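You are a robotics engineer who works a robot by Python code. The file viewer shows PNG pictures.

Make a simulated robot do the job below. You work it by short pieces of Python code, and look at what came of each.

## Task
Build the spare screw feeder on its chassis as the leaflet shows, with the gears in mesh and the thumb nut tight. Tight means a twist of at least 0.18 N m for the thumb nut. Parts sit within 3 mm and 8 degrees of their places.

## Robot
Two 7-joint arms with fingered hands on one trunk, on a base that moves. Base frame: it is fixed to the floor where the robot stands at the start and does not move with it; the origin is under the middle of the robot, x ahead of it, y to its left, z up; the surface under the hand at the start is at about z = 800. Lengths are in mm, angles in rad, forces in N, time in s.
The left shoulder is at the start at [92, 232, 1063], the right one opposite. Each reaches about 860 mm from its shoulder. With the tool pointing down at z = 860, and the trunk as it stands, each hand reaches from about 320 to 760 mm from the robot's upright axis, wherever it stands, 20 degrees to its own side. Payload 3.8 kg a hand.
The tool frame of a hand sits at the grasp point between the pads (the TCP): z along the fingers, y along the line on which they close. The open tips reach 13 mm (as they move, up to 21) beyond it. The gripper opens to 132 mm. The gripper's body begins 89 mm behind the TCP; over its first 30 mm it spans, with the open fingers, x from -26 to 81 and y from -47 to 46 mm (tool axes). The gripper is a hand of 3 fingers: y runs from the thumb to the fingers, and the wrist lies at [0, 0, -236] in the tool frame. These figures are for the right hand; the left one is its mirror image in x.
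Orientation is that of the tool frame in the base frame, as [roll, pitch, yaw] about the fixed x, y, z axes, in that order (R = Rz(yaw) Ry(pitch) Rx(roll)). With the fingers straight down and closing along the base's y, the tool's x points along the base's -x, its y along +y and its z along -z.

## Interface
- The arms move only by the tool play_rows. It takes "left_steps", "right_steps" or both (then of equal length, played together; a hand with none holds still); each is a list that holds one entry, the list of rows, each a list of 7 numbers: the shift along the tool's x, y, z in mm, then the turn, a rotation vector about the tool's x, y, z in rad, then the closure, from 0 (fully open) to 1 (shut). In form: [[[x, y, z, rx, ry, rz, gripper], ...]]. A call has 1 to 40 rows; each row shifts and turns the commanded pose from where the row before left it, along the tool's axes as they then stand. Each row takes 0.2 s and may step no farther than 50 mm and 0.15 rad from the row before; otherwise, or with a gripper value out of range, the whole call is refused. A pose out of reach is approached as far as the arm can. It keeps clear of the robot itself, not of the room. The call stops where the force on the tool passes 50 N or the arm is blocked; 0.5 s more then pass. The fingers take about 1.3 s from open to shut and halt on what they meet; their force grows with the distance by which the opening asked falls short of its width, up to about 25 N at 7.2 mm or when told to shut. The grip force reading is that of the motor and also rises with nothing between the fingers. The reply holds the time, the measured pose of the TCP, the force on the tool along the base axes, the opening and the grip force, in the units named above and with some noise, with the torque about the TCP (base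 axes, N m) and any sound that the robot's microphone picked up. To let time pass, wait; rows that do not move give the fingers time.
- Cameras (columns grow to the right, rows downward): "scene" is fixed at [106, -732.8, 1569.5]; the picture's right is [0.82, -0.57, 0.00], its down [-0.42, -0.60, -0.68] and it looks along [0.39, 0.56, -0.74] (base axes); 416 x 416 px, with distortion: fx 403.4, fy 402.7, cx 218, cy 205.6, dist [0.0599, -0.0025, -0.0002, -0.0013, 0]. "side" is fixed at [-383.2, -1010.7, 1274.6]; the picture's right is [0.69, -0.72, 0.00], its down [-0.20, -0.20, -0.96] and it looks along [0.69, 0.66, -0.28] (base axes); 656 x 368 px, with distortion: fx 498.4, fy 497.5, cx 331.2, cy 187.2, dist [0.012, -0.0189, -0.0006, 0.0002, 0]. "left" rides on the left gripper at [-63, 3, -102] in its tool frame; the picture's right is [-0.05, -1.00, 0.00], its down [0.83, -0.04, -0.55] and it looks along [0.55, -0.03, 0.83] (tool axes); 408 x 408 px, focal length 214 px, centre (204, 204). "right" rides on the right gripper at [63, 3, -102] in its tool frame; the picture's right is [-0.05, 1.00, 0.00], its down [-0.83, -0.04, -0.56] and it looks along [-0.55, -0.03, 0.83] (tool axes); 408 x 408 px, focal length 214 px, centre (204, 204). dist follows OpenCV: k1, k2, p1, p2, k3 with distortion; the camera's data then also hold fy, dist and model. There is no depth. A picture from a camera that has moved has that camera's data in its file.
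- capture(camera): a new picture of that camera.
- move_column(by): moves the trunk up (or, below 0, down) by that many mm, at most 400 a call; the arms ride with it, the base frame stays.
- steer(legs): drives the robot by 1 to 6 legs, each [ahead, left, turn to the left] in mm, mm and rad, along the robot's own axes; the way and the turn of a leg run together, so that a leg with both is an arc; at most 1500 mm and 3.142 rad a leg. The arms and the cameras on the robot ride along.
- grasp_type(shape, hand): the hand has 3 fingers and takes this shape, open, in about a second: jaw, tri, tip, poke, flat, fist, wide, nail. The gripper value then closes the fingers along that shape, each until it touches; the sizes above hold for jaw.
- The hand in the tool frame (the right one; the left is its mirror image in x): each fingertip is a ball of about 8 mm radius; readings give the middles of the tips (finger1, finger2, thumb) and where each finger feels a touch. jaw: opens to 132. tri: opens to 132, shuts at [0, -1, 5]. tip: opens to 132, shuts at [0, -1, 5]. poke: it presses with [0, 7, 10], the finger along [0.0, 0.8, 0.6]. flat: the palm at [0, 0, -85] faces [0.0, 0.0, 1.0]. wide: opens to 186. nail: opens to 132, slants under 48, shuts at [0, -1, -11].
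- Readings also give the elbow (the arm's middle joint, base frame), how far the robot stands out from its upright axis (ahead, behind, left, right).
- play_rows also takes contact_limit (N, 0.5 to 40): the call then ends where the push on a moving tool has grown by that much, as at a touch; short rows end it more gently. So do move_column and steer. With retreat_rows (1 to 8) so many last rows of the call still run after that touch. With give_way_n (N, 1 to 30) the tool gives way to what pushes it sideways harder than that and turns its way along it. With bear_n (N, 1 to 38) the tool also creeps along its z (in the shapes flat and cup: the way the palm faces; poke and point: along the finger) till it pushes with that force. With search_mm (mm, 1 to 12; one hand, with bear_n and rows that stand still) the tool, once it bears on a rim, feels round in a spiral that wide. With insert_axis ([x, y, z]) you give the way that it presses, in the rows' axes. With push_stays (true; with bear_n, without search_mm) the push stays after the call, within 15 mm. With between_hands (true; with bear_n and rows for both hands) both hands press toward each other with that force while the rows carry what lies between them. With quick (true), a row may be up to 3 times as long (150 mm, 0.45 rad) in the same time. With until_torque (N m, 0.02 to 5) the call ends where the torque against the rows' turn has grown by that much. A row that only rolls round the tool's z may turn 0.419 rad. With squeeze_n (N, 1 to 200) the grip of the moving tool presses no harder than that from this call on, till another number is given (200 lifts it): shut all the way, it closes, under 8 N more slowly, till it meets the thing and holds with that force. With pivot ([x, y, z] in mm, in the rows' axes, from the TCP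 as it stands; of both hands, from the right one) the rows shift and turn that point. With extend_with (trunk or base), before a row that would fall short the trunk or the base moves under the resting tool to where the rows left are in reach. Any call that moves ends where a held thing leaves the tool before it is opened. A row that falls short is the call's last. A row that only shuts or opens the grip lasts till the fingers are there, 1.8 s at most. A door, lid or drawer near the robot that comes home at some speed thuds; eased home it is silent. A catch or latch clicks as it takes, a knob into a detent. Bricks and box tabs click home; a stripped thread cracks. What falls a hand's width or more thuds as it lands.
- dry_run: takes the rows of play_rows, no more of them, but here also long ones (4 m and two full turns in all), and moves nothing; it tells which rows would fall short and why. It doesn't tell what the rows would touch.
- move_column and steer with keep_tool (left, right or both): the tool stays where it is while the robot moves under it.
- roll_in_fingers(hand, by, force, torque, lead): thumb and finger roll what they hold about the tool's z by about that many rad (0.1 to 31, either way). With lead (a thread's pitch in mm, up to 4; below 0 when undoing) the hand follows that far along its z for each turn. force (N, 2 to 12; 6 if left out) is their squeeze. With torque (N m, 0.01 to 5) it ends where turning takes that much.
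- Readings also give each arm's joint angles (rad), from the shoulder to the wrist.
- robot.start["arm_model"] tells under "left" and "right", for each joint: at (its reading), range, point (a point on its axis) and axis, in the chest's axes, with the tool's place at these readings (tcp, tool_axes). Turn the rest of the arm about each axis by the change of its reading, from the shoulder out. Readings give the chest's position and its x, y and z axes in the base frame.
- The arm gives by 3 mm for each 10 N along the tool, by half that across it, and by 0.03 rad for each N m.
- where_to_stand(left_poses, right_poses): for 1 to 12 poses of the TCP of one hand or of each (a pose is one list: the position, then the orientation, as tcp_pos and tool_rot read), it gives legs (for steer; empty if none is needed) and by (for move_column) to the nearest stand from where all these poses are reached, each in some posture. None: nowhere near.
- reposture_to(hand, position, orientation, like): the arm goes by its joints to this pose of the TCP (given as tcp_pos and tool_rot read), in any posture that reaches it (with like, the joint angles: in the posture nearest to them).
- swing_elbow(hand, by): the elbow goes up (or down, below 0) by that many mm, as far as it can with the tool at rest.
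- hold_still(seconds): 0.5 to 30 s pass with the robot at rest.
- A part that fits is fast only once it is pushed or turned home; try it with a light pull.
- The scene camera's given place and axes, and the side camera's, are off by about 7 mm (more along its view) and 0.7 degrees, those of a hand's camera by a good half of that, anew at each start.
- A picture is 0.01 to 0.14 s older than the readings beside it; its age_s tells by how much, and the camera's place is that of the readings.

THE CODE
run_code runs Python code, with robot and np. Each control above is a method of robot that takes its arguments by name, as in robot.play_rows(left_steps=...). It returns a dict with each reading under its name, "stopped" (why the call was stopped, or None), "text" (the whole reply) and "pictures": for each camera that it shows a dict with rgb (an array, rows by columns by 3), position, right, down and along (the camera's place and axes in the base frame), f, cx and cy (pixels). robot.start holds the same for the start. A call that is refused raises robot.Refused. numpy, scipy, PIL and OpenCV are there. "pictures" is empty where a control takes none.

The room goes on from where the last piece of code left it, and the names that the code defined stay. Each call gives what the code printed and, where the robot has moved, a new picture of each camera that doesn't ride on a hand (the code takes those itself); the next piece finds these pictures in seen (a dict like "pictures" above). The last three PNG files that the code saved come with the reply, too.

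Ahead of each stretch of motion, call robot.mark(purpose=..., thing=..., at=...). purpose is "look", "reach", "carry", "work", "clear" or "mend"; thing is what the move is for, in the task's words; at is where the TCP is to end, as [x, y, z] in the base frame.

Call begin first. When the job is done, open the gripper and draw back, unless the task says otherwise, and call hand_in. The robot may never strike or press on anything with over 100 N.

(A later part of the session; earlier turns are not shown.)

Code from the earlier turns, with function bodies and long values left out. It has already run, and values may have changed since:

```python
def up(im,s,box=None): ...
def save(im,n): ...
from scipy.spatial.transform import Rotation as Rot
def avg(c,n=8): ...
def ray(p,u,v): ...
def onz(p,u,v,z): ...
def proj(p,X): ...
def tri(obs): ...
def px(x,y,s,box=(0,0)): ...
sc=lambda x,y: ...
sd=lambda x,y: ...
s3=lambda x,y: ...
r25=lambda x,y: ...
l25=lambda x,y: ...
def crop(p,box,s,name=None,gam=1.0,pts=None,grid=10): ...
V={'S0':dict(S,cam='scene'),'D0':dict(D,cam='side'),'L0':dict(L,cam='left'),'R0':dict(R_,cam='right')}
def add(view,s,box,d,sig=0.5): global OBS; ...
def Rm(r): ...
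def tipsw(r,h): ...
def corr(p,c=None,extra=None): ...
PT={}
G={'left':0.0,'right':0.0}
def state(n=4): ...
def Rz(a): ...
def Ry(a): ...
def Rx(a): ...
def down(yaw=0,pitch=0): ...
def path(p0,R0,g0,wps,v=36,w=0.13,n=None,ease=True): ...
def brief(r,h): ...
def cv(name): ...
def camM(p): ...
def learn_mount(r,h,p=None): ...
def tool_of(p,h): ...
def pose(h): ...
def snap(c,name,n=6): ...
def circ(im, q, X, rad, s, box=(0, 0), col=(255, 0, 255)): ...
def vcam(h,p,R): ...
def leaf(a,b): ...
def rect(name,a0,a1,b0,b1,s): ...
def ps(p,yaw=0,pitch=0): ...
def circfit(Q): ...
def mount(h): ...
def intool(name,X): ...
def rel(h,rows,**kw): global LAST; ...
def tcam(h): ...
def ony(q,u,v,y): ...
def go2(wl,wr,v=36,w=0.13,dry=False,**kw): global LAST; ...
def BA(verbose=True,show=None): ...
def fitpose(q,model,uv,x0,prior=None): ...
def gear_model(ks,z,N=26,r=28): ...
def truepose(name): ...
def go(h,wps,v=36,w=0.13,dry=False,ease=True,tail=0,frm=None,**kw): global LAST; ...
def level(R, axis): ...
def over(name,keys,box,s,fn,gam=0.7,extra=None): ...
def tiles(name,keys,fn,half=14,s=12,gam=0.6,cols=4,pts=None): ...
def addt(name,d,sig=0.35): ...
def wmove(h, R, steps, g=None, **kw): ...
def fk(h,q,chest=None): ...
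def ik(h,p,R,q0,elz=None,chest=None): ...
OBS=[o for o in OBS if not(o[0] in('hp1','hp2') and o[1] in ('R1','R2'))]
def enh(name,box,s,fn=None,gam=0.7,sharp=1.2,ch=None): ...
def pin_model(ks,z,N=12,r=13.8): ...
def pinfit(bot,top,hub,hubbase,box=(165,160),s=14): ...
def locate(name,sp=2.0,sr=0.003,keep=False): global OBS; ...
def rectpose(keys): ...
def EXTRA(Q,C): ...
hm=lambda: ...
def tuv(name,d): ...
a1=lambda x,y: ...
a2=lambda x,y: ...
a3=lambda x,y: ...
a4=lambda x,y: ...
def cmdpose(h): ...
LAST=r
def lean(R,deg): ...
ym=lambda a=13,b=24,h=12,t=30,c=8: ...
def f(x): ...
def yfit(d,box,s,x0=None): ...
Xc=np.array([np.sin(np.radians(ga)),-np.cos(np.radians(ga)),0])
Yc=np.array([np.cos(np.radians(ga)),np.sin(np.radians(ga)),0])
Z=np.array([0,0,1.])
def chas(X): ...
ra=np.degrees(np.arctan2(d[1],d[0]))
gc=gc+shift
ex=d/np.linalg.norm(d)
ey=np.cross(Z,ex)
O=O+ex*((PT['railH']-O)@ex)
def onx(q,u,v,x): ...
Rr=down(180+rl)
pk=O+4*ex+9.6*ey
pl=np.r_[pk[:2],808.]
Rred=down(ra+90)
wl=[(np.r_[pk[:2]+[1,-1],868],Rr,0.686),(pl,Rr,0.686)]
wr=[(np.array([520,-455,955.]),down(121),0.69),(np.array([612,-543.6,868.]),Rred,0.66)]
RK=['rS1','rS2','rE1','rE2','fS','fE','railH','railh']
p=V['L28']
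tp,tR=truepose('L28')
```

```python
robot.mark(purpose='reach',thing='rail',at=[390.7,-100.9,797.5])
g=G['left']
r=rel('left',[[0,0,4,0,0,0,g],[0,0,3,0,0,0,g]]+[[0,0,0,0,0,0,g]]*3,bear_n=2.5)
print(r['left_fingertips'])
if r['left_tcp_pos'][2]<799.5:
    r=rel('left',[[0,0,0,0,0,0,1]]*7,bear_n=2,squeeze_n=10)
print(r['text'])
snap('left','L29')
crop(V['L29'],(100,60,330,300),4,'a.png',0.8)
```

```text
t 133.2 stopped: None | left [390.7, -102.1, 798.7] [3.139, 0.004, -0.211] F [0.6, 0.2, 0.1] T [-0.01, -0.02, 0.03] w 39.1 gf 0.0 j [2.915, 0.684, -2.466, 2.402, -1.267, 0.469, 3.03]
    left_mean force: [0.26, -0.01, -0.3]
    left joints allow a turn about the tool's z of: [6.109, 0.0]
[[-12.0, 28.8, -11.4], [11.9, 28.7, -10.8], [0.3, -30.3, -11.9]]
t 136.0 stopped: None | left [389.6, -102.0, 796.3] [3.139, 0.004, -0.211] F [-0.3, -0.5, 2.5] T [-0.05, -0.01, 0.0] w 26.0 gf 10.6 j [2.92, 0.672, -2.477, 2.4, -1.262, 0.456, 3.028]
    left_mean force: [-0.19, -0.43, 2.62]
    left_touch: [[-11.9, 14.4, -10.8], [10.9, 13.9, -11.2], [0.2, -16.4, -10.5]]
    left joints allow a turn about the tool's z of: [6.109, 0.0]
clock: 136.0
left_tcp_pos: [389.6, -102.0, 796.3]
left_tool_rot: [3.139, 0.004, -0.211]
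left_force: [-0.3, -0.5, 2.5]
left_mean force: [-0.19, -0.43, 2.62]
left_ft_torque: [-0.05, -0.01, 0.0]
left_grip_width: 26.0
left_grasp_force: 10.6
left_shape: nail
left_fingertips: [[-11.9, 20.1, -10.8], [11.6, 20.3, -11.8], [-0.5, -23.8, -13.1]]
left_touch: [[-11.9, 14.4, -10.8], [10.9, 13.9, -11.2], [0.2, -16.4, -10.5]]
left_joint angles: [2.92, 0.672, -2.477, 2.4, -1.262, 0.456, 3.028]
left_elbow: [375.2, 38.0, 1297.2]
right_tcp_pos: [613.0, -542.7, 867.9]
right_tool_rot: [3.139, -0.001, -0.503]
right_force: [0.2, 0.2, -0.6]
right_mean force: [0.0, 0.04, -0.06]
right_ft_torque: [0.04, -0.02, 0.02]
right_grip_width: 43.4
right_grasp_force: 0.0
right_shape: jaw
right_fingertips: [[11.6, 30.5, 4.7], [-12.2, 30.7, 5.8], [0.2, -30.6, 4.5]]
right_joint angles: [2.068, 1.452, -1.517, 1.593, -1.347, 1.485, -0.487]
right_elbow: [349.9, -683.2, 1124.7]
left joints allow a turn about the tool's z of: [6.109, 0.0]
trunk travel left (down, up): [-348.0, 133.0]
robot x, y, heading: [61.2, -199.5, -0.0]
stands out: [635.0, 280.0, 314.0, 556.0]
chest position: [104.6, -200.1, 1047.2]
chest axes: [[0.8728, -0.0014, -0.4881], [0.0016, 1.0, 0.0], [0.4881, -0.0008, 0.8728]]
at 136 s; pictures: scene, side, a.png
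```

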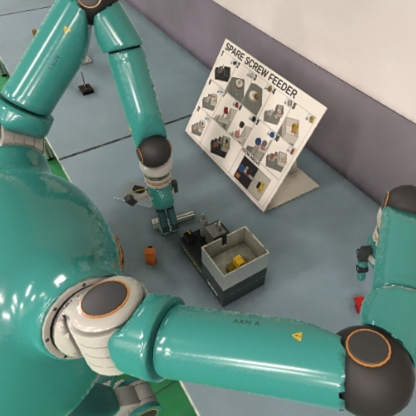

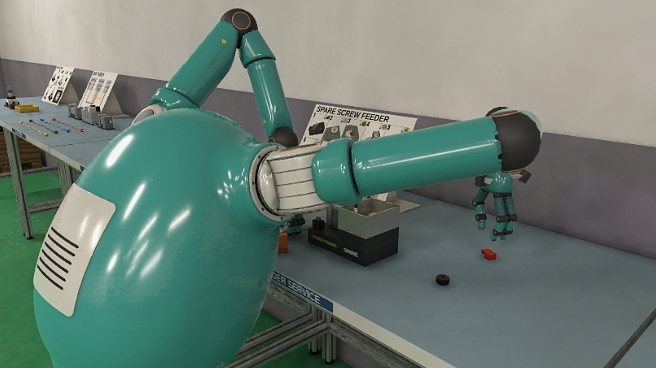

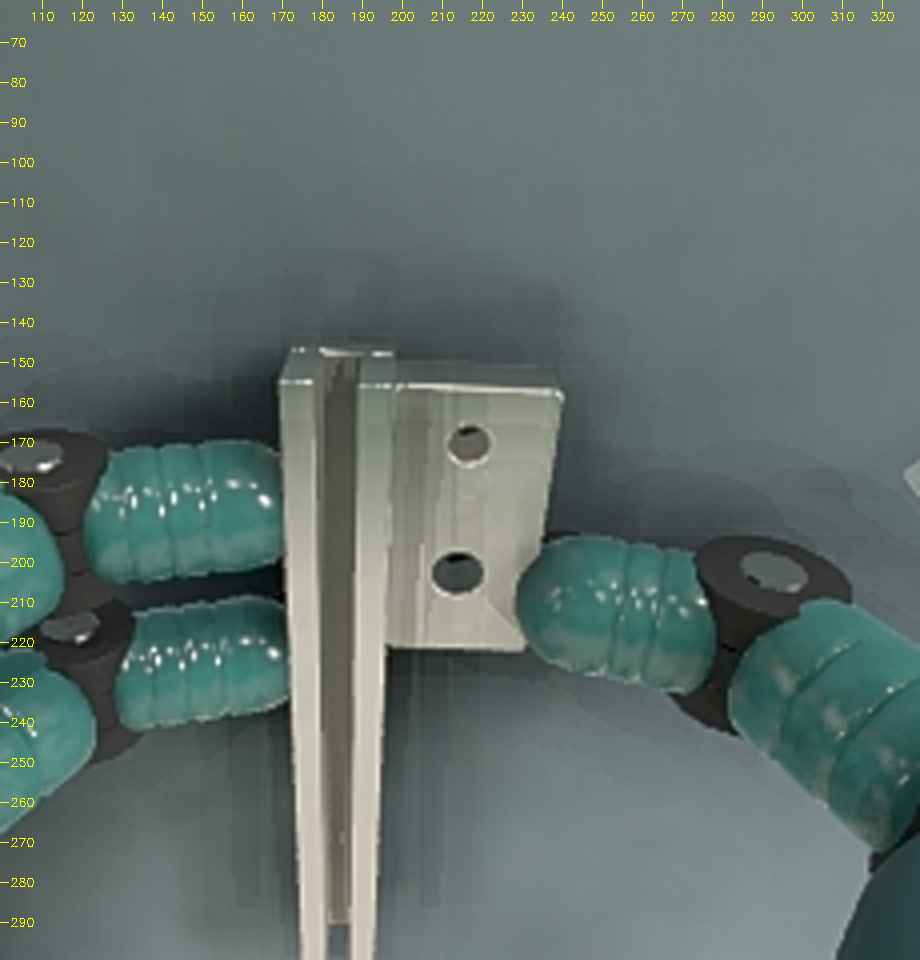

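```python
robot.mark(purpose='carry',thing='rail',at=[390.7,-100.9,809])
r=rel('left',[[0,0,-3,0,0,0,1],[0,0,-4,0,0,0,1],[0,0,-5,0,0,0,1],[0,0,-3,0,0,0,1]])
print(r['left_fingertips'],r.get('left_touch'))
snap('left','L30')
a=crop(V['L29'],(150,130,290,320),4,None,0.8);b=crop(V['L30'],(150,130,290,320),4,None,0.8);save(np.hstack([a,b]),'a.png')
```

```text
t 137.2 stopped: None | left [389.1, -101.8, 811.4] [3.139, 0.004, -0.211] F [0.9, -0.7, -1.9] T [0.04, 0.0, 0.05] w 23.7 gf 9.8 j [2.902, 0.764, -2.403, 2.407, -1.253, 0.567, 3.011]
    left_touch: [[-11.4, 12.7, -7.1], [11.4, 12.8, -7.0], [0.3, -18.3, -3.7]]
    left joints allow a turn about the tool's z of: [6.109, 0.0]
[[-12.6, 18.6, -11.6], [10.9, 19.2, -10.6], [0.2, -23.1, -11.2]] [[-11.4, 12.7, -7.1], [11.4, 12.8, -7.0], [0.3, -18.3, -3.7]]
at 137 s; pictures: scene, side, a.png
```

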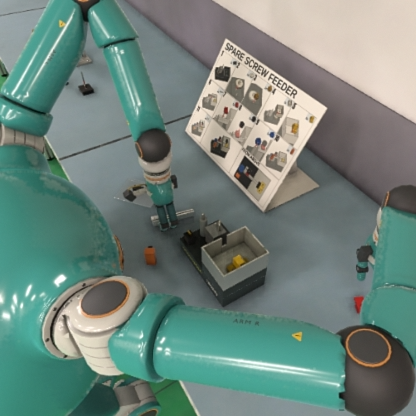

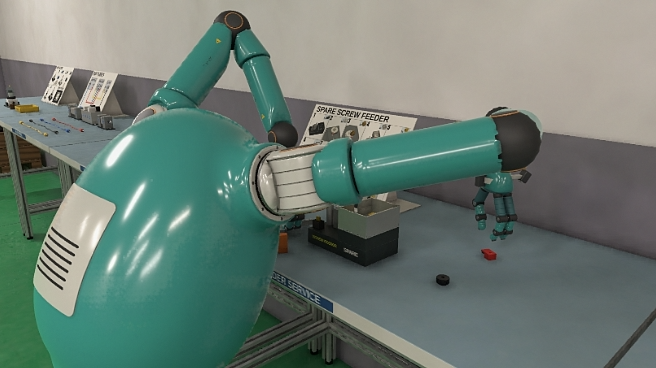

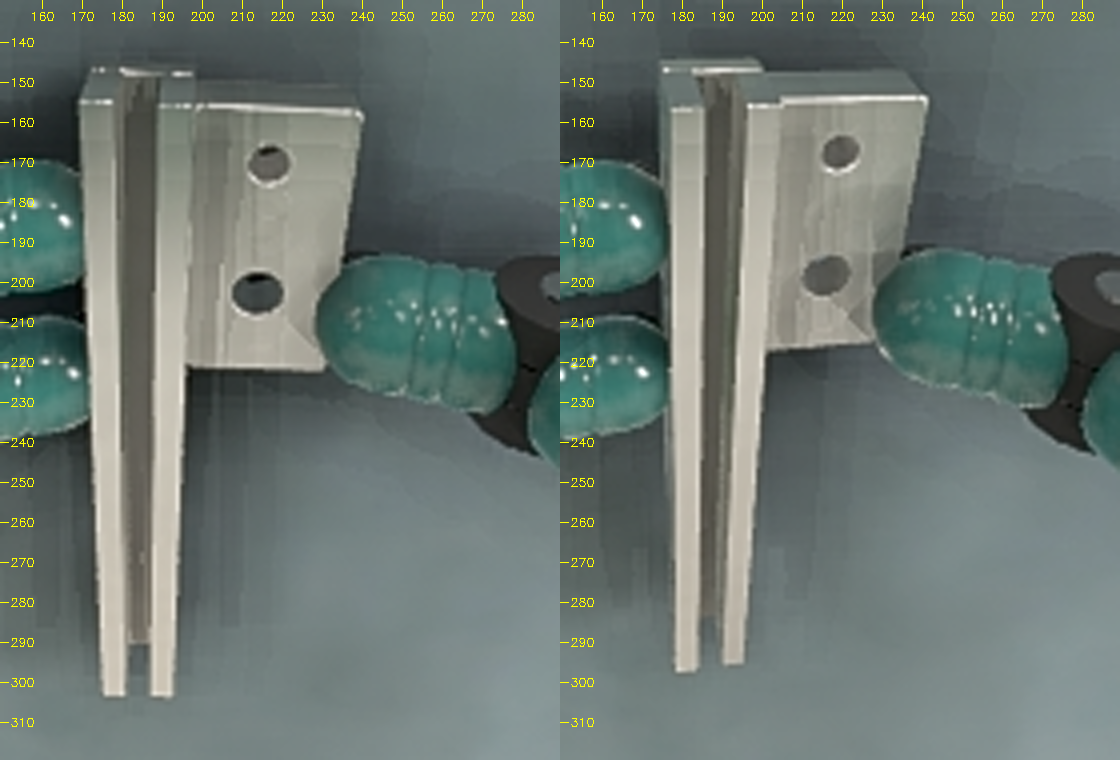

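```python
RM={k:np.array([(PT[k]-O)@ex,(PT[k]-O)@ey,PT[k][2]-O[2]]) for k in RK}
t=tcam('left');R0=np.diag([1.,-1,-1])
bx=(150,130)
d29={'rS1':(80,101),'rS2':(196,106),'rE1':(104,696),'rE2':(174,696),'fS':(365,113),'railH':(258,293),'railh':(268,163)}
d30={'rS1':(670-560,107),'rS2':(782-560,104),'rE1':(676-560,672),'rE2':(744-560,664),'fS':(929-560,97),'railH':(827-560,275),'railh':(840-560,153)}
for d in(d29,d30):
    Rm,tm=fitpose(t,[RM[k] for k in d],[px(*d[k],4,bx) for k in d],(R0,np.array([-2,8.,-3])))
    print(np.degrees(Rot.from_matrix(R0.T@Rm).as_rotvec()).round(1),tm.round(1))
    for c in [(-25,25,0),(12,25,0),(80,6,0),(80,-6,0),(-27,-6,0)]: print(c,(Rm@np.array(c)+tm).round(1),end='')
    print()
print(V['L29']['tcp'],V['L30']['tcp'],cmdpose('left')[0])
```

```text
res [0.0, 0.1, -0.2, -0.0, -0.3, -0.2, 0.1, 0.2, -0.3, -0.4, 0.1, -0.1, 0.7, 0.4] sd [0.9 0.4 0.1] [0.39 0.19 0.69]
[0.  0.3 0.1] [-2.3  8.  -3.8]
(-25, 25, 0) [-27.4 -16.9  -3.9](12, 25, 0) [  9.6 -17.   -3.7](80, 6, 0) [77.7  1.8 -3.4](80, -6, 0) [77.7 13.8 -3.4](-27, -6, 0) [-29.3  14.1  -3.9]
res [-0.1, -0.1, 0.0, 0.1, -0.1, 0.1, 0.2, -0.2, -0.1, 0.1, -0.2, 0.0, 0.3, 0.0] sd [0.7 0.4 0.1] [0.38 0.15 0.72]
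[-9.7  2.7 -0.3] [-2.5  7.6 -1.7]
(-25, 25, 0) [-27.4 -17.2   1.3](12, 25, 0) [  9.6 -16.9   3.1](80, 6, 0) [77.5  2.5  3. ](80, -6, 0) [77.4 14.3  1. ](-27, -6, 0) [-29.4  13.3  -4. ]
[ 391.05023534 -102.42804477  796.40835672] [ 390.75399054 -101.60730408  810.94759971] [ 390.83537341 -102.31179453  810.8655617 ]
at 137 s; pictures: scene, side
```

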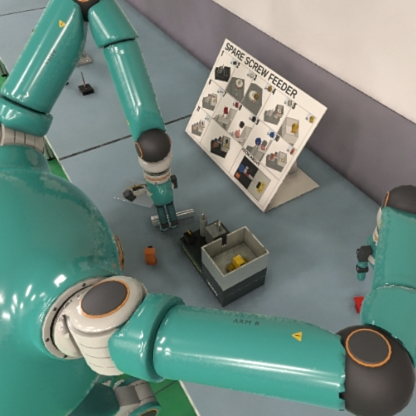

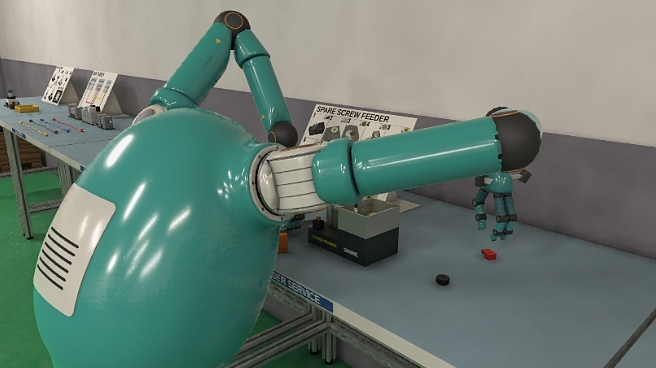

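```python
robot.mark(purpose='mend',thing='rail',at=[390.8,-102,799])
r=rel('left',[[0,0,4,0,0,0,1],[0,0,4,0,0,0,1],[0,0,2.5,0,0,0,1],[0,0,1.3,0,0,0,1]],contact_limit=8)
r=rel('left',[[0,0,0,0,0,0,0.70]])
print(r['left_fingertips'])
snap('left','L31')
crop(V['L31'],(100,100,330,330),4,'a.png',0.8);print(V['L31']['tcp'])
```

```text
t 138.8 stopped: stopped in row 4 (left hand): the force on the tool changed by as much as was asked; the commanded pose now lies on the row's line, as far along as the tool got | left [390.9, -102.6, 802.9] [3.141, 0.004, -0.211] F [0.1, 0.0, 0.5] T [0.03, -0.04, 0.01] w 23.8 gf 9.6 j [2.929, 0.693, -2.464, 2.402, -1.234, 0.48, 3.0]
    left_touch: [[-11.6, 12.7, -8.0], [11.5, 12.7, -7.9], [1.3, -18.4, -5.1]]
    left joints allow a turn about the tool's z of: [6.109, 0.0]
    stopped in row 4 (left hand): the force on the tool changed by as much as was asked; the commanded pose now lies on the row's line, as far along as the tool got
t 140.2 stopped: None | left [390.7, -101.9, 801.3] [3.139, 0.004, -0.211] F [0.4, 0.2, -0.4] T [0.02, -0.04, 0.0] w 39.3 gf 0.1 j [2.927, 0.691, -2.466, 2.4, -1.239, 0.476, 3.004]
    left_mean force: [-0.01, -0.03, 0.58]
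    left joints allow a turn about the tool's z of: [6.109, 0.0]
[[-12.3, 28.3, -10.4], [11.6, 27.8, -10.6], [0.6, -29.0, -11.7]]
[ 391.46605139 -102.20500637  801.82575968]
at 140 s; pictures: scene, side, a.png
```

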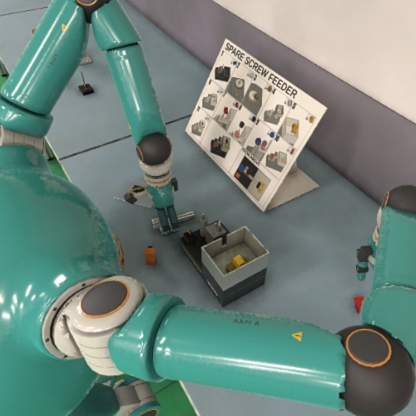

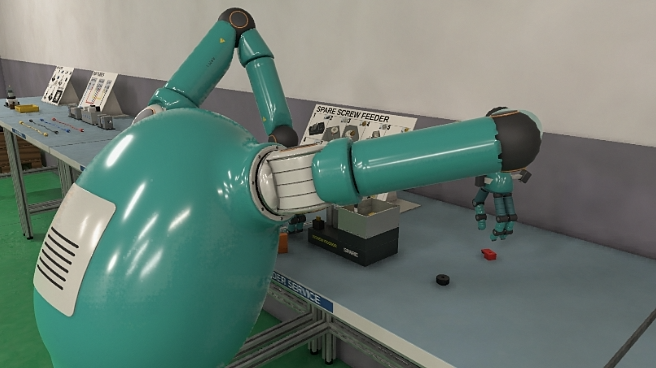

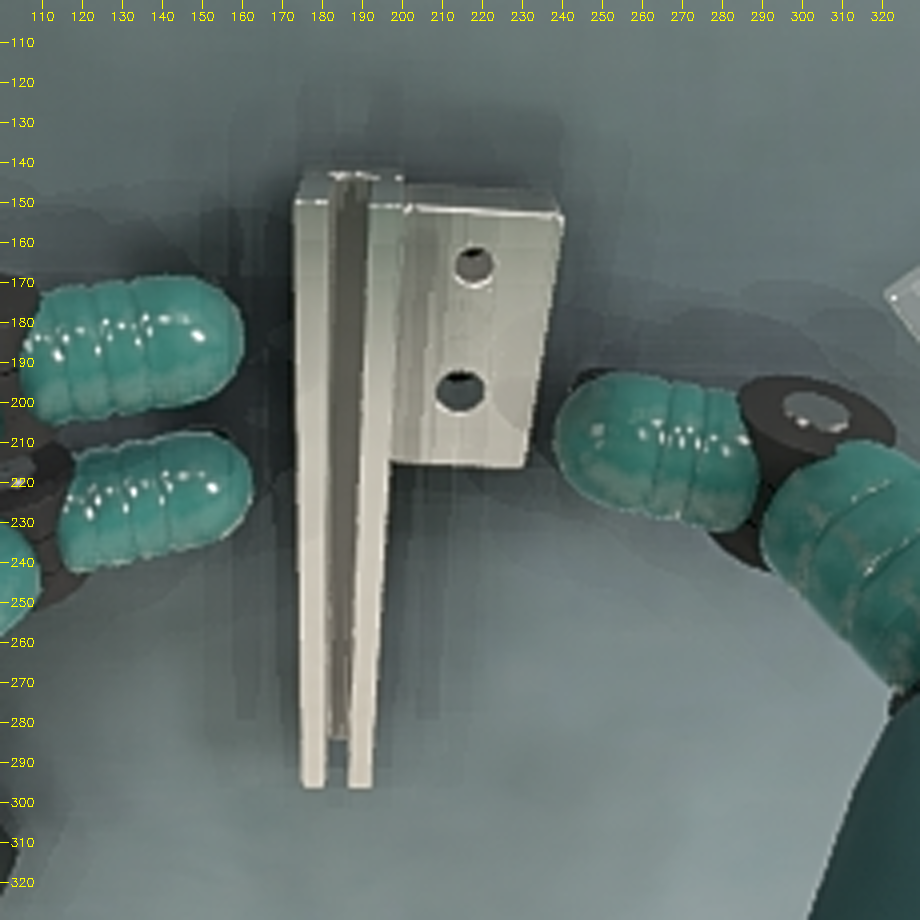

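```python
bx=(100,100)
d={'rS1':(294,202),'rS2':(404,206),'rE1':(300,788),'rE2':(373,788),'fS':(565,215),'fE':(527,468),'railH':(460,391),'railh':(474,265)}
Rm,tm=fitpose(t,[RM[k] for k in d],[px(*d[k],4,bx) for k in d],(R0,np.array([-2,8.,1])),prior=lambda x:x[:2]/0.004)
print(np.degrees(Rot.from_matrix(R0.T@Rm).as_rotvec()).round(1),tm.round(1))
def rail2w(name,Rm,tm):
    p=V[name];return p['R']@Rm,p['tcp']+p['R']@tm
Rw,Ow=rail2w('L31',Rm,tm);print(Ow,np.degrees(np.arctan2(Rw[1,0],Rw[0,0])))
yaw_r=np.degrees(np.arctan2(Rw[1,0],Rw[0,0]))
Rg=down(180+yaw_r-3)
tgt=Ow+Rw@np.array([18.8,-0.6,0]);tgt[2]=Ow[2]+9.8-11.2
print(tgt, 'thumb in rail',Rw.T@(tgt+Rg@np.array([0.3,-15,-11.7])-Ow), 'far',Rw.T@(tgt+Rg@np.array([12,13,-11])-Ow))
mid=Ow+Rw@np.array([15,8,0]);mid[2]=801.5
go('left',[(mid,Rg,0.70),(tgt,Rg,0.80)],v=6,dry=True)
```

```text
res [0.0, -0.3, 0.0, 0.1, 0.6, -0.1, -0.2, 0.4, -0.1, 0.0, -0.7, -0.2, 0.2, -0.0, 0.2, 0.2] sd [0.2 0.2 0.1] [0.23 0.09 0.4 ]
[ 0.   0.2 -0.7] [-2.7  7.5  1.3]
[ 387.23288169 -108.9752652   800.55599949] -12.752111480578016
[ 405.43667466 -113.71024197  799.15599949] thumb in rail [19.86054819 14.36402377 10.34586632] far [ 30.08070867 -14.20995229   9.67043136]
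5 every row is in reach
left fingertips at the last pose, as now bent (base frame): [[385.0, -137.0, 810.0], [408.0, -144.0, 810.0], [412.0, -86.0, 811.0]]
at 140 s; pictures: scene, side
```

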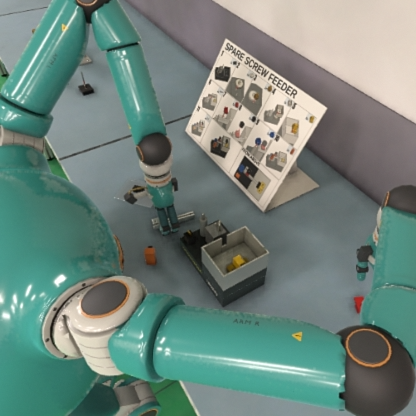

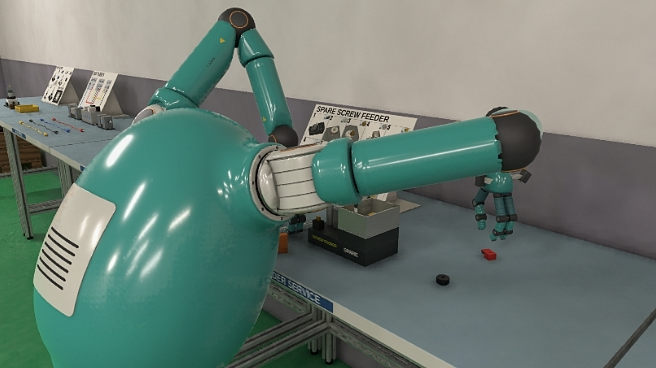

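```python
robot.mark(purpose='mend',thing='rail',at=tgt.tolist())
mid=Ow+Rw@np.array([17.5,7.5,0]);mid[2]=801.5
r=go('left',[(mid,Rg,0.70),(tgt,Rg,0.79)],v=6,frm=(V['L31']['tcp'],V['L31']['R']),tail=1)
print(r['left_fingertips'])
snap('left','L32')
crop(V['L32'],(100,70,330,300),4,'a.png',0.8);print(V['L32']['tcp'])
```

```text
t 141.8 stopped: None | left [405.1, -113.6, 799.8] [-3.141, 0.005, -0.276] F [-1.2, 1.4, 0.3] T [-0.05, 0.02, -0.01] w 30.4 gf 4.8 j [2.793, 0.775, -2.321, 2.339, -1.306, 0.644, 2.974]
    left joints allow a turn about the tool's z of: [5.934, -0.175]
[[-12.2, 22.1, -11.3], [11.7, 21.7, -11.2], [-0.3, -24.3, -11.9]]
[ 405.87020071 -112.91294867  798.67856648]
at 142 s; pictures: scene, side, a.png
```

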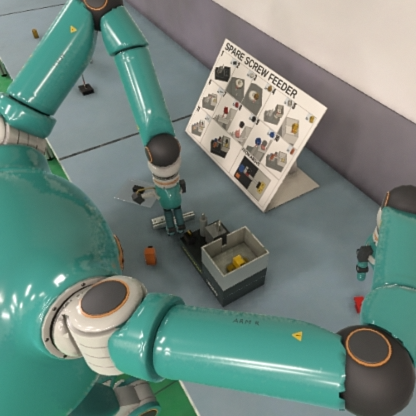

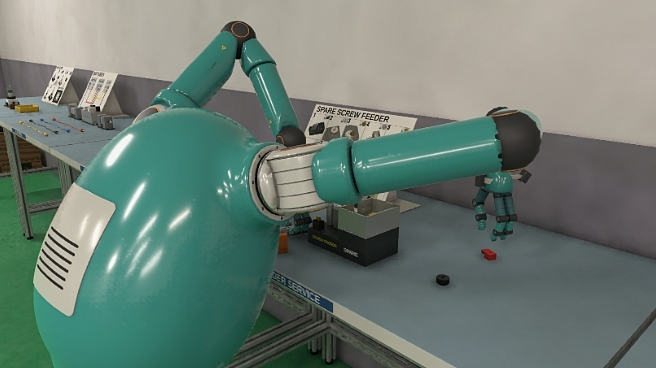

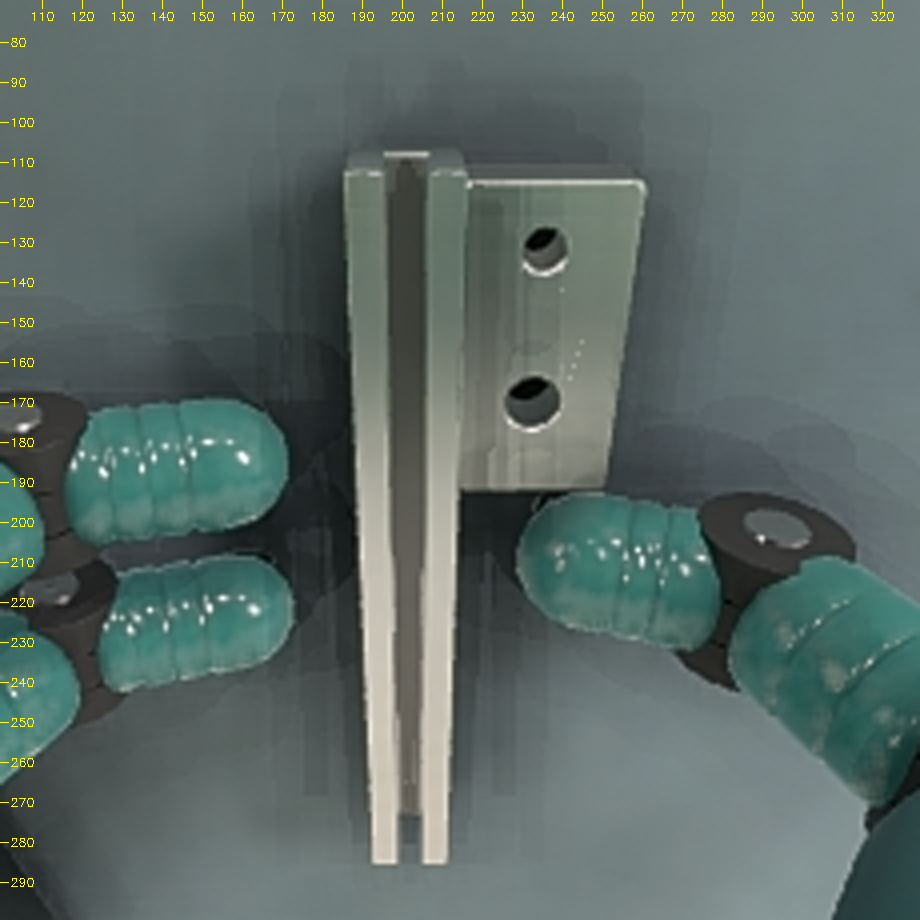

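```python
r=rel('left',[[0,0,0,0,0,0,1]],squeeze_n=14)
print(r['left_fingertips'])
snap('left','L33')
ok=len(r.get('left_touch') or [])==3
if ok:
    robot.mark(purpose='carry',thing='rail',at=[405.5,-113,812])
    r=rel('left',[[0,0,-3,0,0,0,1],[0,0,-5,0,0,0,1],[0,0,-5,0,0,0,1]])
    print(r['left_fingertips'])
snap('left','L34')
bx=(160,90)
a=crop(V['L33'],(160,90,290,300),4,None,0.8);b=crop(V['L34'],(160,90,290,300),4,None,0.8);save(np.hstack([a,b]),'a.png')
```

```text
t 143.4 stopped: None | left [405.0, -113.4, 799.4] [-3.141, 0.005, -0.276] F [1.2, 0.7, 0.1] T [0.03, 0.0, -0.05] w 8.7 gf 13.7 j [2.793, 0.775, -2.323, 2.339, -1.307, 0.642, 2.976]
    left_mean force: [0.16, 0.0, 0.33]
    left_touch: [[-12.2, 4.4, -10.7], [10.7, 3.8, -12.1], [0.1, -8.0, -11.6]]
    left joints allow a turn about the tool's z of: [5.934, -0.175]
[[-12.7, 11.7, -13.4], [11.0, 10.0, -12.2], [0.2, -14.6, -13.5]]
t 144.4 stopped: None | left [403.7, -112.6, 811.8] [3.139, 0.002, -0.274] F [1.3, -0.8, -1.2] T [-0.02, 0.0, 0.0] w 7.3 gf 13.6 j [2.772, 0.85, -2.241, 2.349, -1.295, 0.742, 2.965]
    left_touch: [[-11.6, 4.9, -11.4], [11.4, 3.8, -9.9], [0.0, -7.8, -12.0]]
    left joints allow a turn about the tool's z of: [5.934, -0.175]
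[[-12.3, 10.7, -10.6], [12.0, 10.2, -10.6], [0.2, -14.6, -13.5]]
at 144 s; pictures: scene, side, a.png
```

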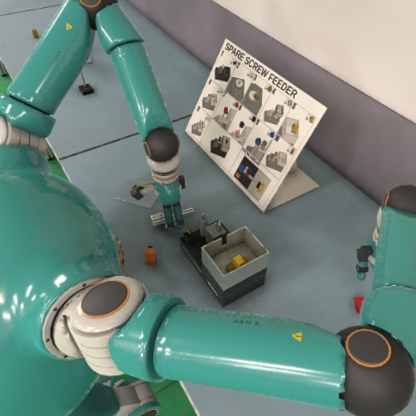

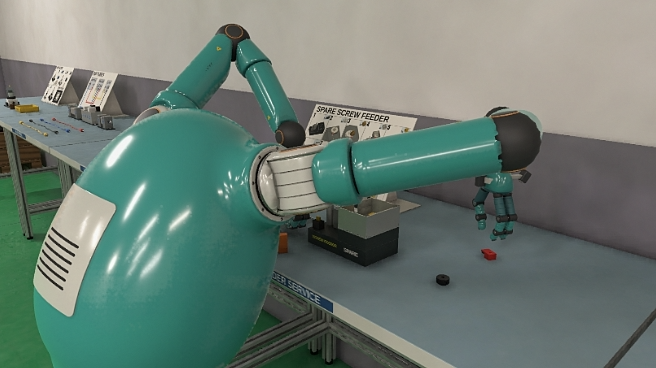

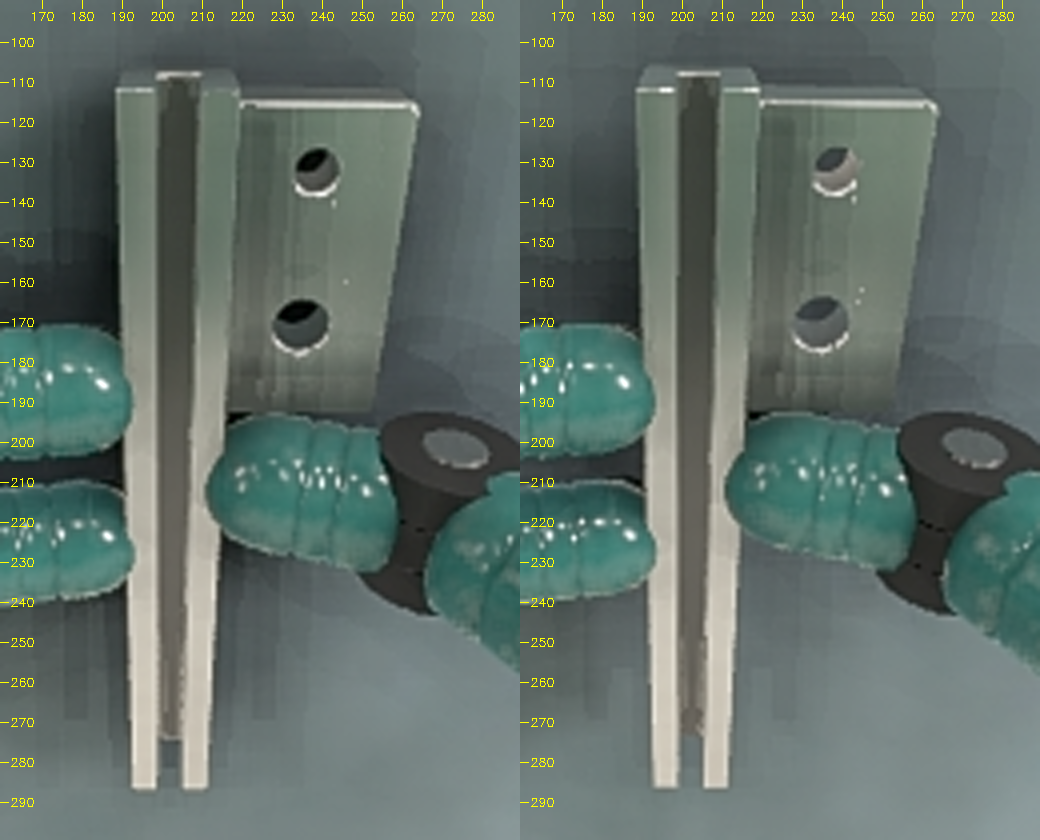

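```python
bx=(160,90)
d={'rS1':(636-520,90),'rS2':(760-520,90),'rE1':(652-520,788),'rE2':(729-520,788),'fS':(939-520,103),'fE':(893-520,412),'railH':(820-520,323),'railh':(836-520,170)}
Rm,tm=fitpose(t,[RM[k] for k in d],[px(*d[k],4,bx) for k in d],(R0,np.array([-19,-2.,-1])),prior=lambda x:x[:2]/0.015)
print(np.degrees(Rot.from_matrix(R0.T@Rm).as_rotvec()).round(1),tm.round(1))
for k,q in [('far ball',[12,10.2,-11]),('far DIP',[12,30,-18]),('thumb',[0.2,-14.6,-13])]: print(k,(Rm.T@(np.array(q)-tm)).round(1))
print(RM['railH'],RM['railh'],chas(PT['stud']),chas(PT['spin']),chas(PT['H1']),chas(PT['H4']),chas(PT['post']))
# rail frame when placed
Rp=np.c_[Xc,Yc,Z];print(np.linalg.det(Rp))
def railtcp(zb,Rm,tm,dx=0,dy=0):
    Op=PT['stud']-Rp@np.r_[RM['railH'][:2],0]+dx*Xc+dy*Yc;Op[2]=zb
    Rt=Rp@Rm.T;return Op-Rt@tm,Rt
pT,RT=railtcp(927,Rm,tm);print(pT,Rot.from_matrix(RT).as_euler('xyz',degrees=True))
p0,Rc=pose('left');print(p0)
```

```text
res [-0.1, -0.2, 0.2, -0.1, 0.3, -0.0, -0.1, -0.0, -0.1, -0.0, -0.3, -0.0, 0.2, 0.2, 0.1, 0.2] sd [0.6 0.3 0.1] [0.19 0.16 0.53]
[0.2 0.1 2.4] [-19.3  -0.6  -1.8]
far ball [ 30.8 -12.1   9.3]
far DIP [ 29.9 -31.8  16.3]
thumb [20.  13.2 11.2]
[-0.10361559 15.09500592  6.69767158] [-18.09584126  15.17705001   6.69672268] [-81.97  14.6   51.53] [-100.17   14.78   26.28] [-42.   54.   50.3] [-42.  -54.   50.3] [-127.39   -0.61   41.99]
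1.0
[ 430.70841332 -281.08304237  925.24104925] [ 1.79832418e+02 -8.74849572e-02 -9.53402929e+01]
[ 404.13302461 -113.04820563  812.22116591]
at 144 s; pictures: none, as the robot has not moved
```

```python
wps=[(np.array([404,-116,870.]),down(161),1),(np.array([410,-160,940.]),down(136),1),(np.array([427,-255,950.]),down(94),1),(pT,RT,1)]
rows=path(p0,Rc,1,wps,30,0.12)
p,R=p0.copy(),Rc.copy()
for rw in rows:
    p=p+R@np.array(rw[:3]);R=R@Rot.from_rotvec(rw[3:6]).as_matrix()
    Q=np.array([p+R@(Rm@np.array(c)+tm) for c in [(80,0,0),(-27,0,0),(-25,25,0)]]+[p+R@np.array([12,40,-10])])
    print(p.round(0),'miny',Q[:,1].min().round(0),'z',Q[:,2].min().round(0))
go('left',wps,v=30,w=0.12,dry=True)
```

```text
[ 404. -113.  828.] miny -155.0 z 830.0
[ 404. -115.  857.] miny -157.0 z 859.0
[ 404. -118.  882.] miny -160.0 z 883.0
[ 405. -128.  906.] miny -169.0 z 907.0
[ 407. -142.  926.] miny -181.0 z 928.0
[ 409. -156.  939.] miny -194.0 z 940.0
[ 412. -169.  942.] miny -212.0 z 944.0
[ 414. -183.  945.] miny -231.0 z 946.0
[ 417. -198.  947.] miny -249.0 z 948.0
[ 420. -213.  948.] miny -268.0 z 950.0
[ 422. -228.  949.] miny -286.0 z 951.0
[ 425. -244.  950.] miny -304.0 z 952.0
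[ 428. -261.  947.] miny -322.0 z 949.0
[ 430. -274.  933.] miny -335.0 z 935.0
[ 431. -281.  925.] miny -342.0 z 927.0
15 every row is in reach
left fingertips at the last pose, as now bent (base frame): [[422.0, -268.0, 936.0], [420.0, -292.0, 936.0], [445.0, -283.0, 938.0]]
at 144 s; pictures: scene, side
```

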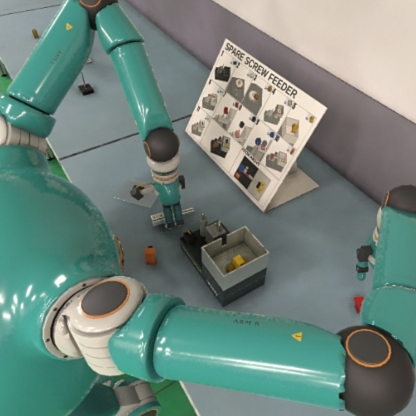

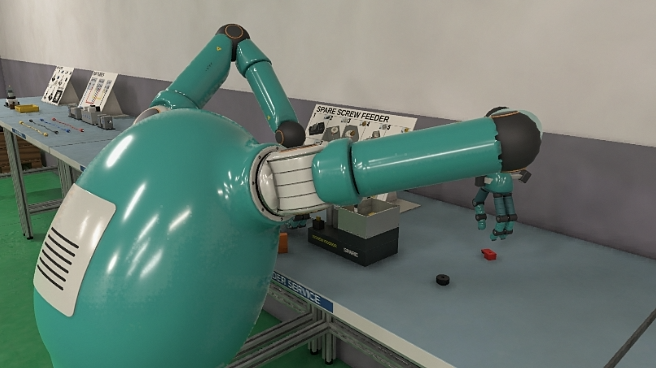

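```python
robot.mark(purpose='carry',thing='rail',at=pT.tolist())
r=go('left',wps,v=30,w=0.12)
print(r['left_fingertips'])
snap('left','L35')
over('L35',['stud','spin','post','H1','H2','H3','H4','blk','blk2','blk3','blk4','cF','cH','sock1','sock2','sock3','key1','key2'],(0,0,408,408),2.5,'a.png')
crop(V['L35'],(160,90,290,300),4,'b.png',0.8)
```

```text
t 147.8 stopped: None | left [431.2, -281.9, 926.0] [3.14, -0.004, -1.665] F [0.1, 0.6, -1.0] T [-0.03, 0.02, 0.0] w 7.0 gf 13.4 j [2.548, 0.586, -1.548, 1.799, -1.105, 1.351, 1.585]
    left_touch: [[-11.8, 5.8, -10.6], [10.3, 4.2, -10.8], [-0.6, -8.1, -11.4]]
    left joints allow a turn about the tool's z of: [4.712, -1.745]
[[-12.3, 10.7, -10.6], [12.0, 10.2, -10.6], [0.2, -14.6, -13.5]]
at 148 s; pictures: scene, side, a.png, b.png
```

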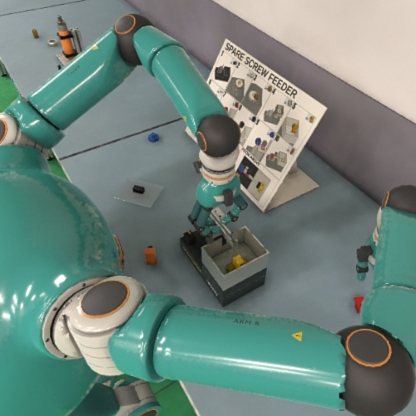

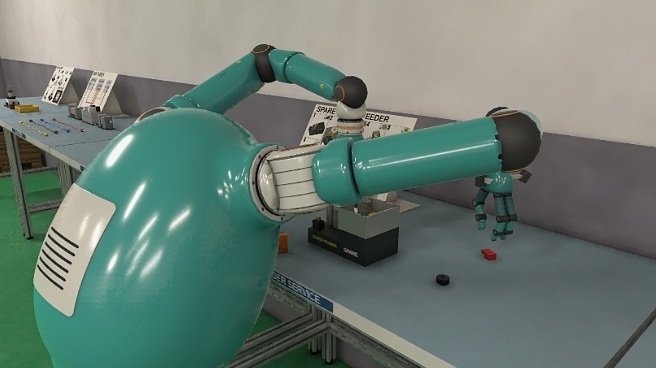

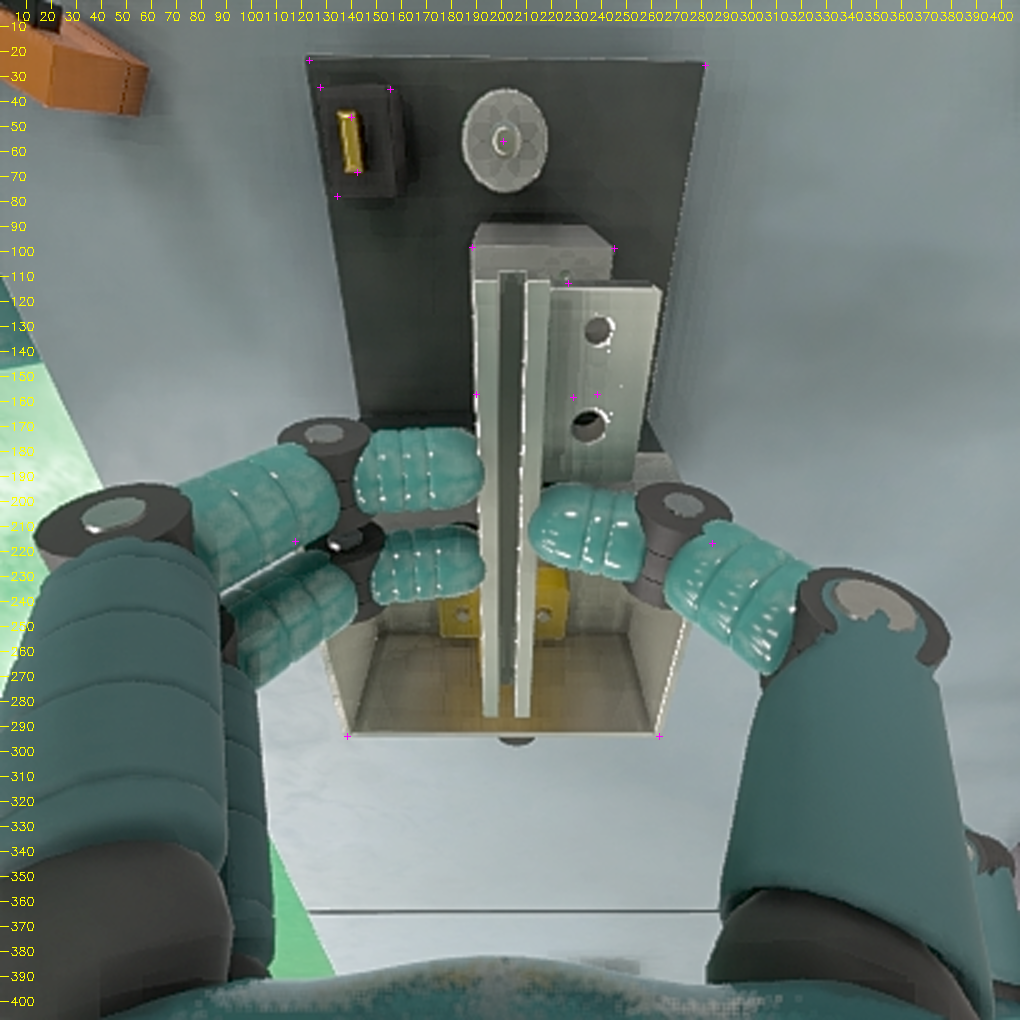

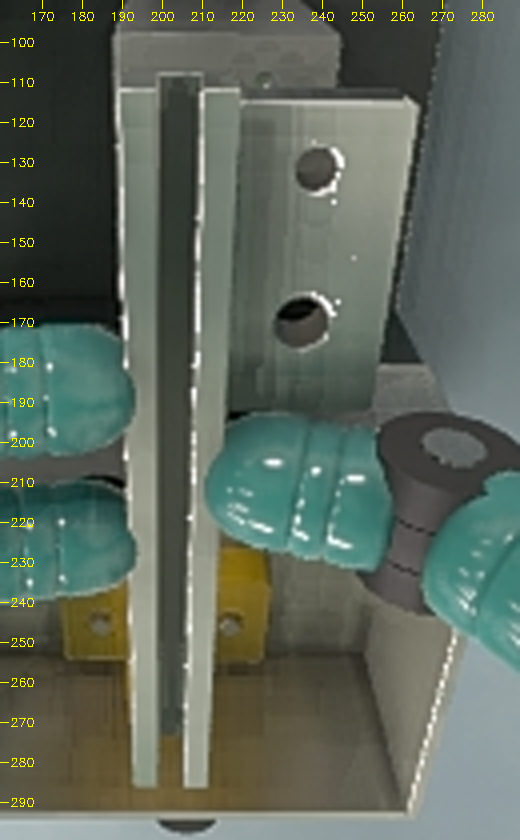

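```python
tiles('L35',['post','spin','blk2','blk3','cF','cH','H2','H3','sock1','sock2','sock3','sock4'],'a.png',half=10,s=14,gam=0.6)
enh('L35',(115,15,235,105),9,'b.png',gam=0.5,sharp=0.6)
```

```text
at 148 s; pictures: a.png, b.png
```

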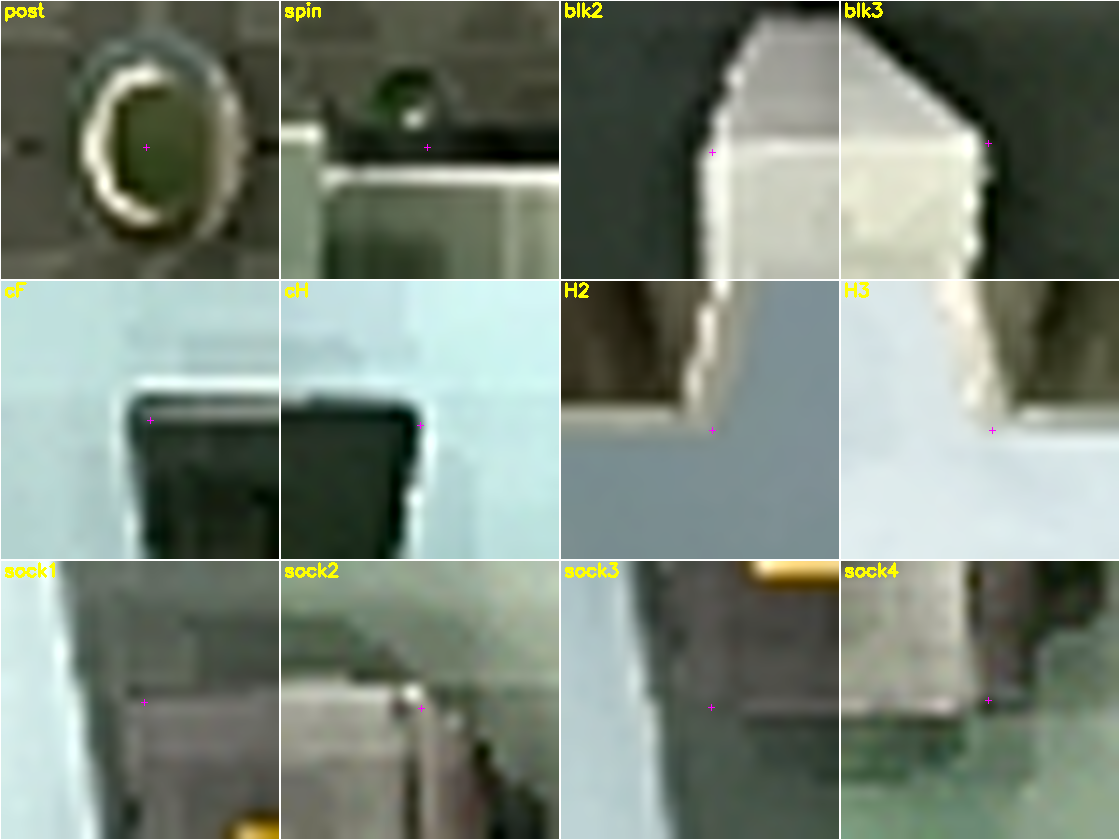

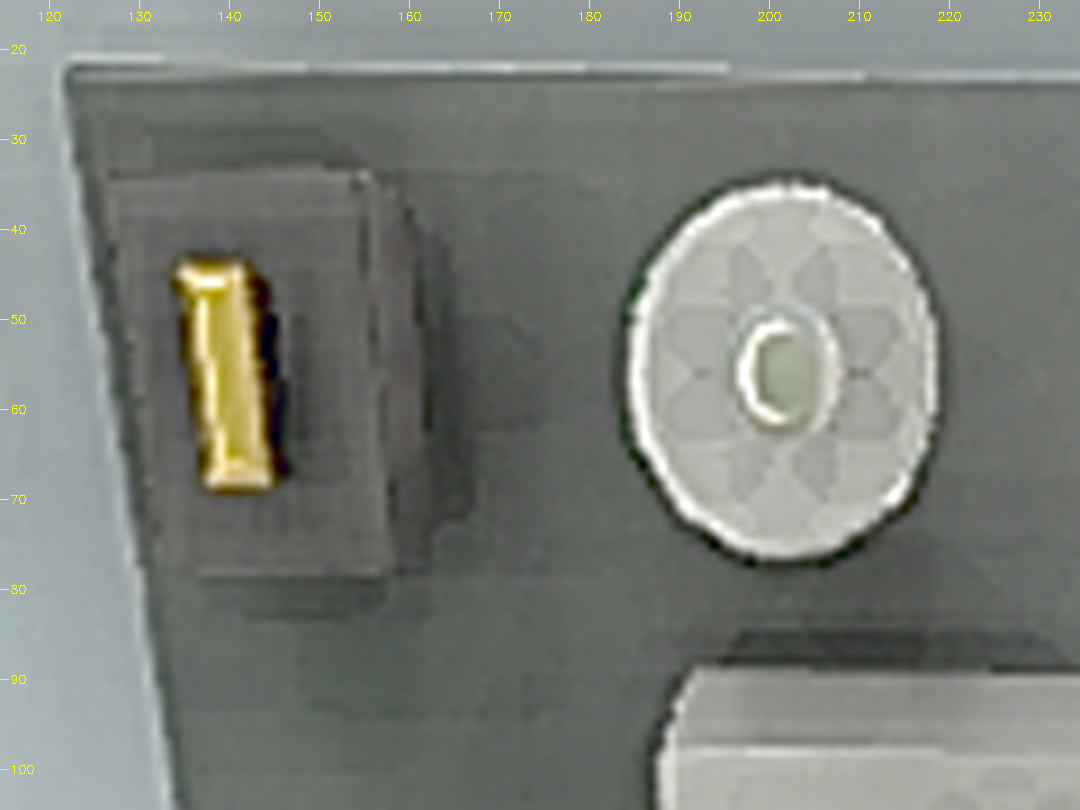

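```python
addt('L35',{'post':(160,146),'blk2':(700,146),'blk3':(986,138),'cF':(127,400),'cH':(422,403),'H2':(716,428),'H3':(985,430),'sock1':(122,700),'sock2':(420,692),'sock4':(978,712)})
V['L35']['loose']=2
BA(show=['stud','spin','post','blk2','blk3','H2','H3','sock1','sock2','sock3','sock4'])
bx=(160,90)
def railerr(name,Rm,tm):
    tp,tR=truepose(name)
    for k,c in [('railH','stud'),('railh','spin')]:
        w=tp+tR@(Rm@np.r_[RM[k][:2],0]+tm);e=w-PT[c];print(k,np.array([e@Xc,e@Yc,w[2]]).round(2))
    for x in(-27,40,80): print(x,chas(tp+tR@(Rm@np.array([x,0,0])+tm)))
railerr('L35',Rm,tm)
print(np.abs(V['L35']['rgb'][105:295,185:265].astype(int)-V['L34']['rgb'][105:295,185:265]).mean())
```

```text
cost 167.6595634512359 480
scene [1.23 0.17 0.11] [ 6.7 -2.1  1.7]
side [-0.32 -0.14 -0.15] [ 1.3 -0.7  3.5]
left [0.26 0.43 0.19] [ 0.9  1.1 -0.1]
right [-0.32  0.08  0.39] [ 1.3 -1.6 -3.1]
[('blk', 'D0', [-0.1, 1.4]), ('f5', 'D0', [1.6, -0.4]), ('f7', 'D0', [0.2, 1.3]), ('pinion', 'R0', [0.0, 1.4]), ('lid3', 'L3', [1.1, 0.8]), ('h2', 'R3', [1.3, 0.0]), ('cC', 'R3', [1.1, 0.2]), ('cG', 'L25', [0.3, 1.1])]
{'L0': [-0.0, 0.0, -0.3], 'R0': [0.1, 0.3, -0.8], 'L1': [0.6, -0.0, 0.0], 'L2': [0.0, -0.2, -0.2], 'L3': [0.4, 0.4, -0.0], 'L19': [0.2, -0.4, -0.2], 'R1': [0.3, 1.3, 0.5], 'L20': [-0.6, 1.7, -0.1], 'R2': [0.7, -0.5, 0.3], 'L21': [0.7, 0.2, 0.0], 'L24': [-0.3, -0.3, 2.1], 'L25': [-0.5, -0.2, -0.3], 'R3': [1.2, -0.2, 0.4], 'R4b': [0.8, 0.3, 0.0], 'R8': [-1.5, 0.1, -0.3], 'R9': [-1.2, -1.3, -0.3], 'R13': [-1.4, -0.5, -0.1], 'L26': [-0.4, -0.4, 0.2], 'L28': [-0.1, 0.3, -0.3], 'L35': [-0.3, -0.6, 0.9]}
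stud [448.1, -262.6, 919.5]; spin [449.2, -244.5, 894.2]; post [435.7, -216.7, 909.8]; blk2 [426.5, -236.5, 887.0]; blk3 [460.6, -238.2, 887.0]; H2 [490.2, -421.5, 896.2]; H3 [376.1, -374.5, 922.9]; sock1 [390.0, -203.0, 859.4]; sock2 [407.6, -203.7, 859.3]; sock3 [389.0, -226.2, 859.3]; sock4 [406.0, -226.9, 859.3]
railH [2.9000e-01 1.3100e+00 9.2701e+02]
railh [4.8000e-01 1.2500e+00 9.2692e+02]
-27 [-108.58    0.81   58.94]
40 [-41.58   0.75  59.27]
80 [-1.58  0.71 59.46]
26.00486842105263
at 148 s; pictures: none, as the robot has not moved
```

```python
OBS=[o for o in OBS if o[0] not in('H2','H3')]
PT['H2']=gc+42*Xc+54*Yc;PT['H3']=gc+42*Xc-54*Yc;PT['H2'][2]=PT['H3'][2]=918.2
tp,tR=truepose('L35')
c=-0.35*Xc-1.3*Yc
robot.mark(purpose='carry',thing='rail',at=(tp+c-[0,0,40]).tolist())
r=wmove('left',tR,[c+[0,0,-3],[0,0,-2],[0,0,-2],[0,0,-2],[0,0,-2],[0,0,-2]],contact_limit=3)
snap('left','L36')
crop(V['L36'],(160,90,290,300),4,'b.png',0.8)
tiles('L36',['post','blk2','blk3','cF','cH','H2','H3','sock2'],'a.png',half=10,s=14,gam=0.6);print(V['L36']['tcp'])
```

```text
t 149.4 stopped: None | left [429.8, -281.0, 912.8] [3.142, -0.005, -1.664] F [-1.0, -0.7, -1.1] T [0.0, 0.04, 0.01] w 6.9 gf 14.2 j [2.531, 0.583, -1.564, 1.82, -1.131, 1.326, 1.602]
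    left_touch: [[-11.7, 5.4, -10.8], [11.3, 4.0, -9.7], [-0.3, -7.4, -11.9]]
    left joints allow a turn about the tool's z of: [4.712, -1.745]
[ 429.88341364 -281.27991816  911.71511834]
at 149 s; pictures: scene, side, b.png, a.png
```

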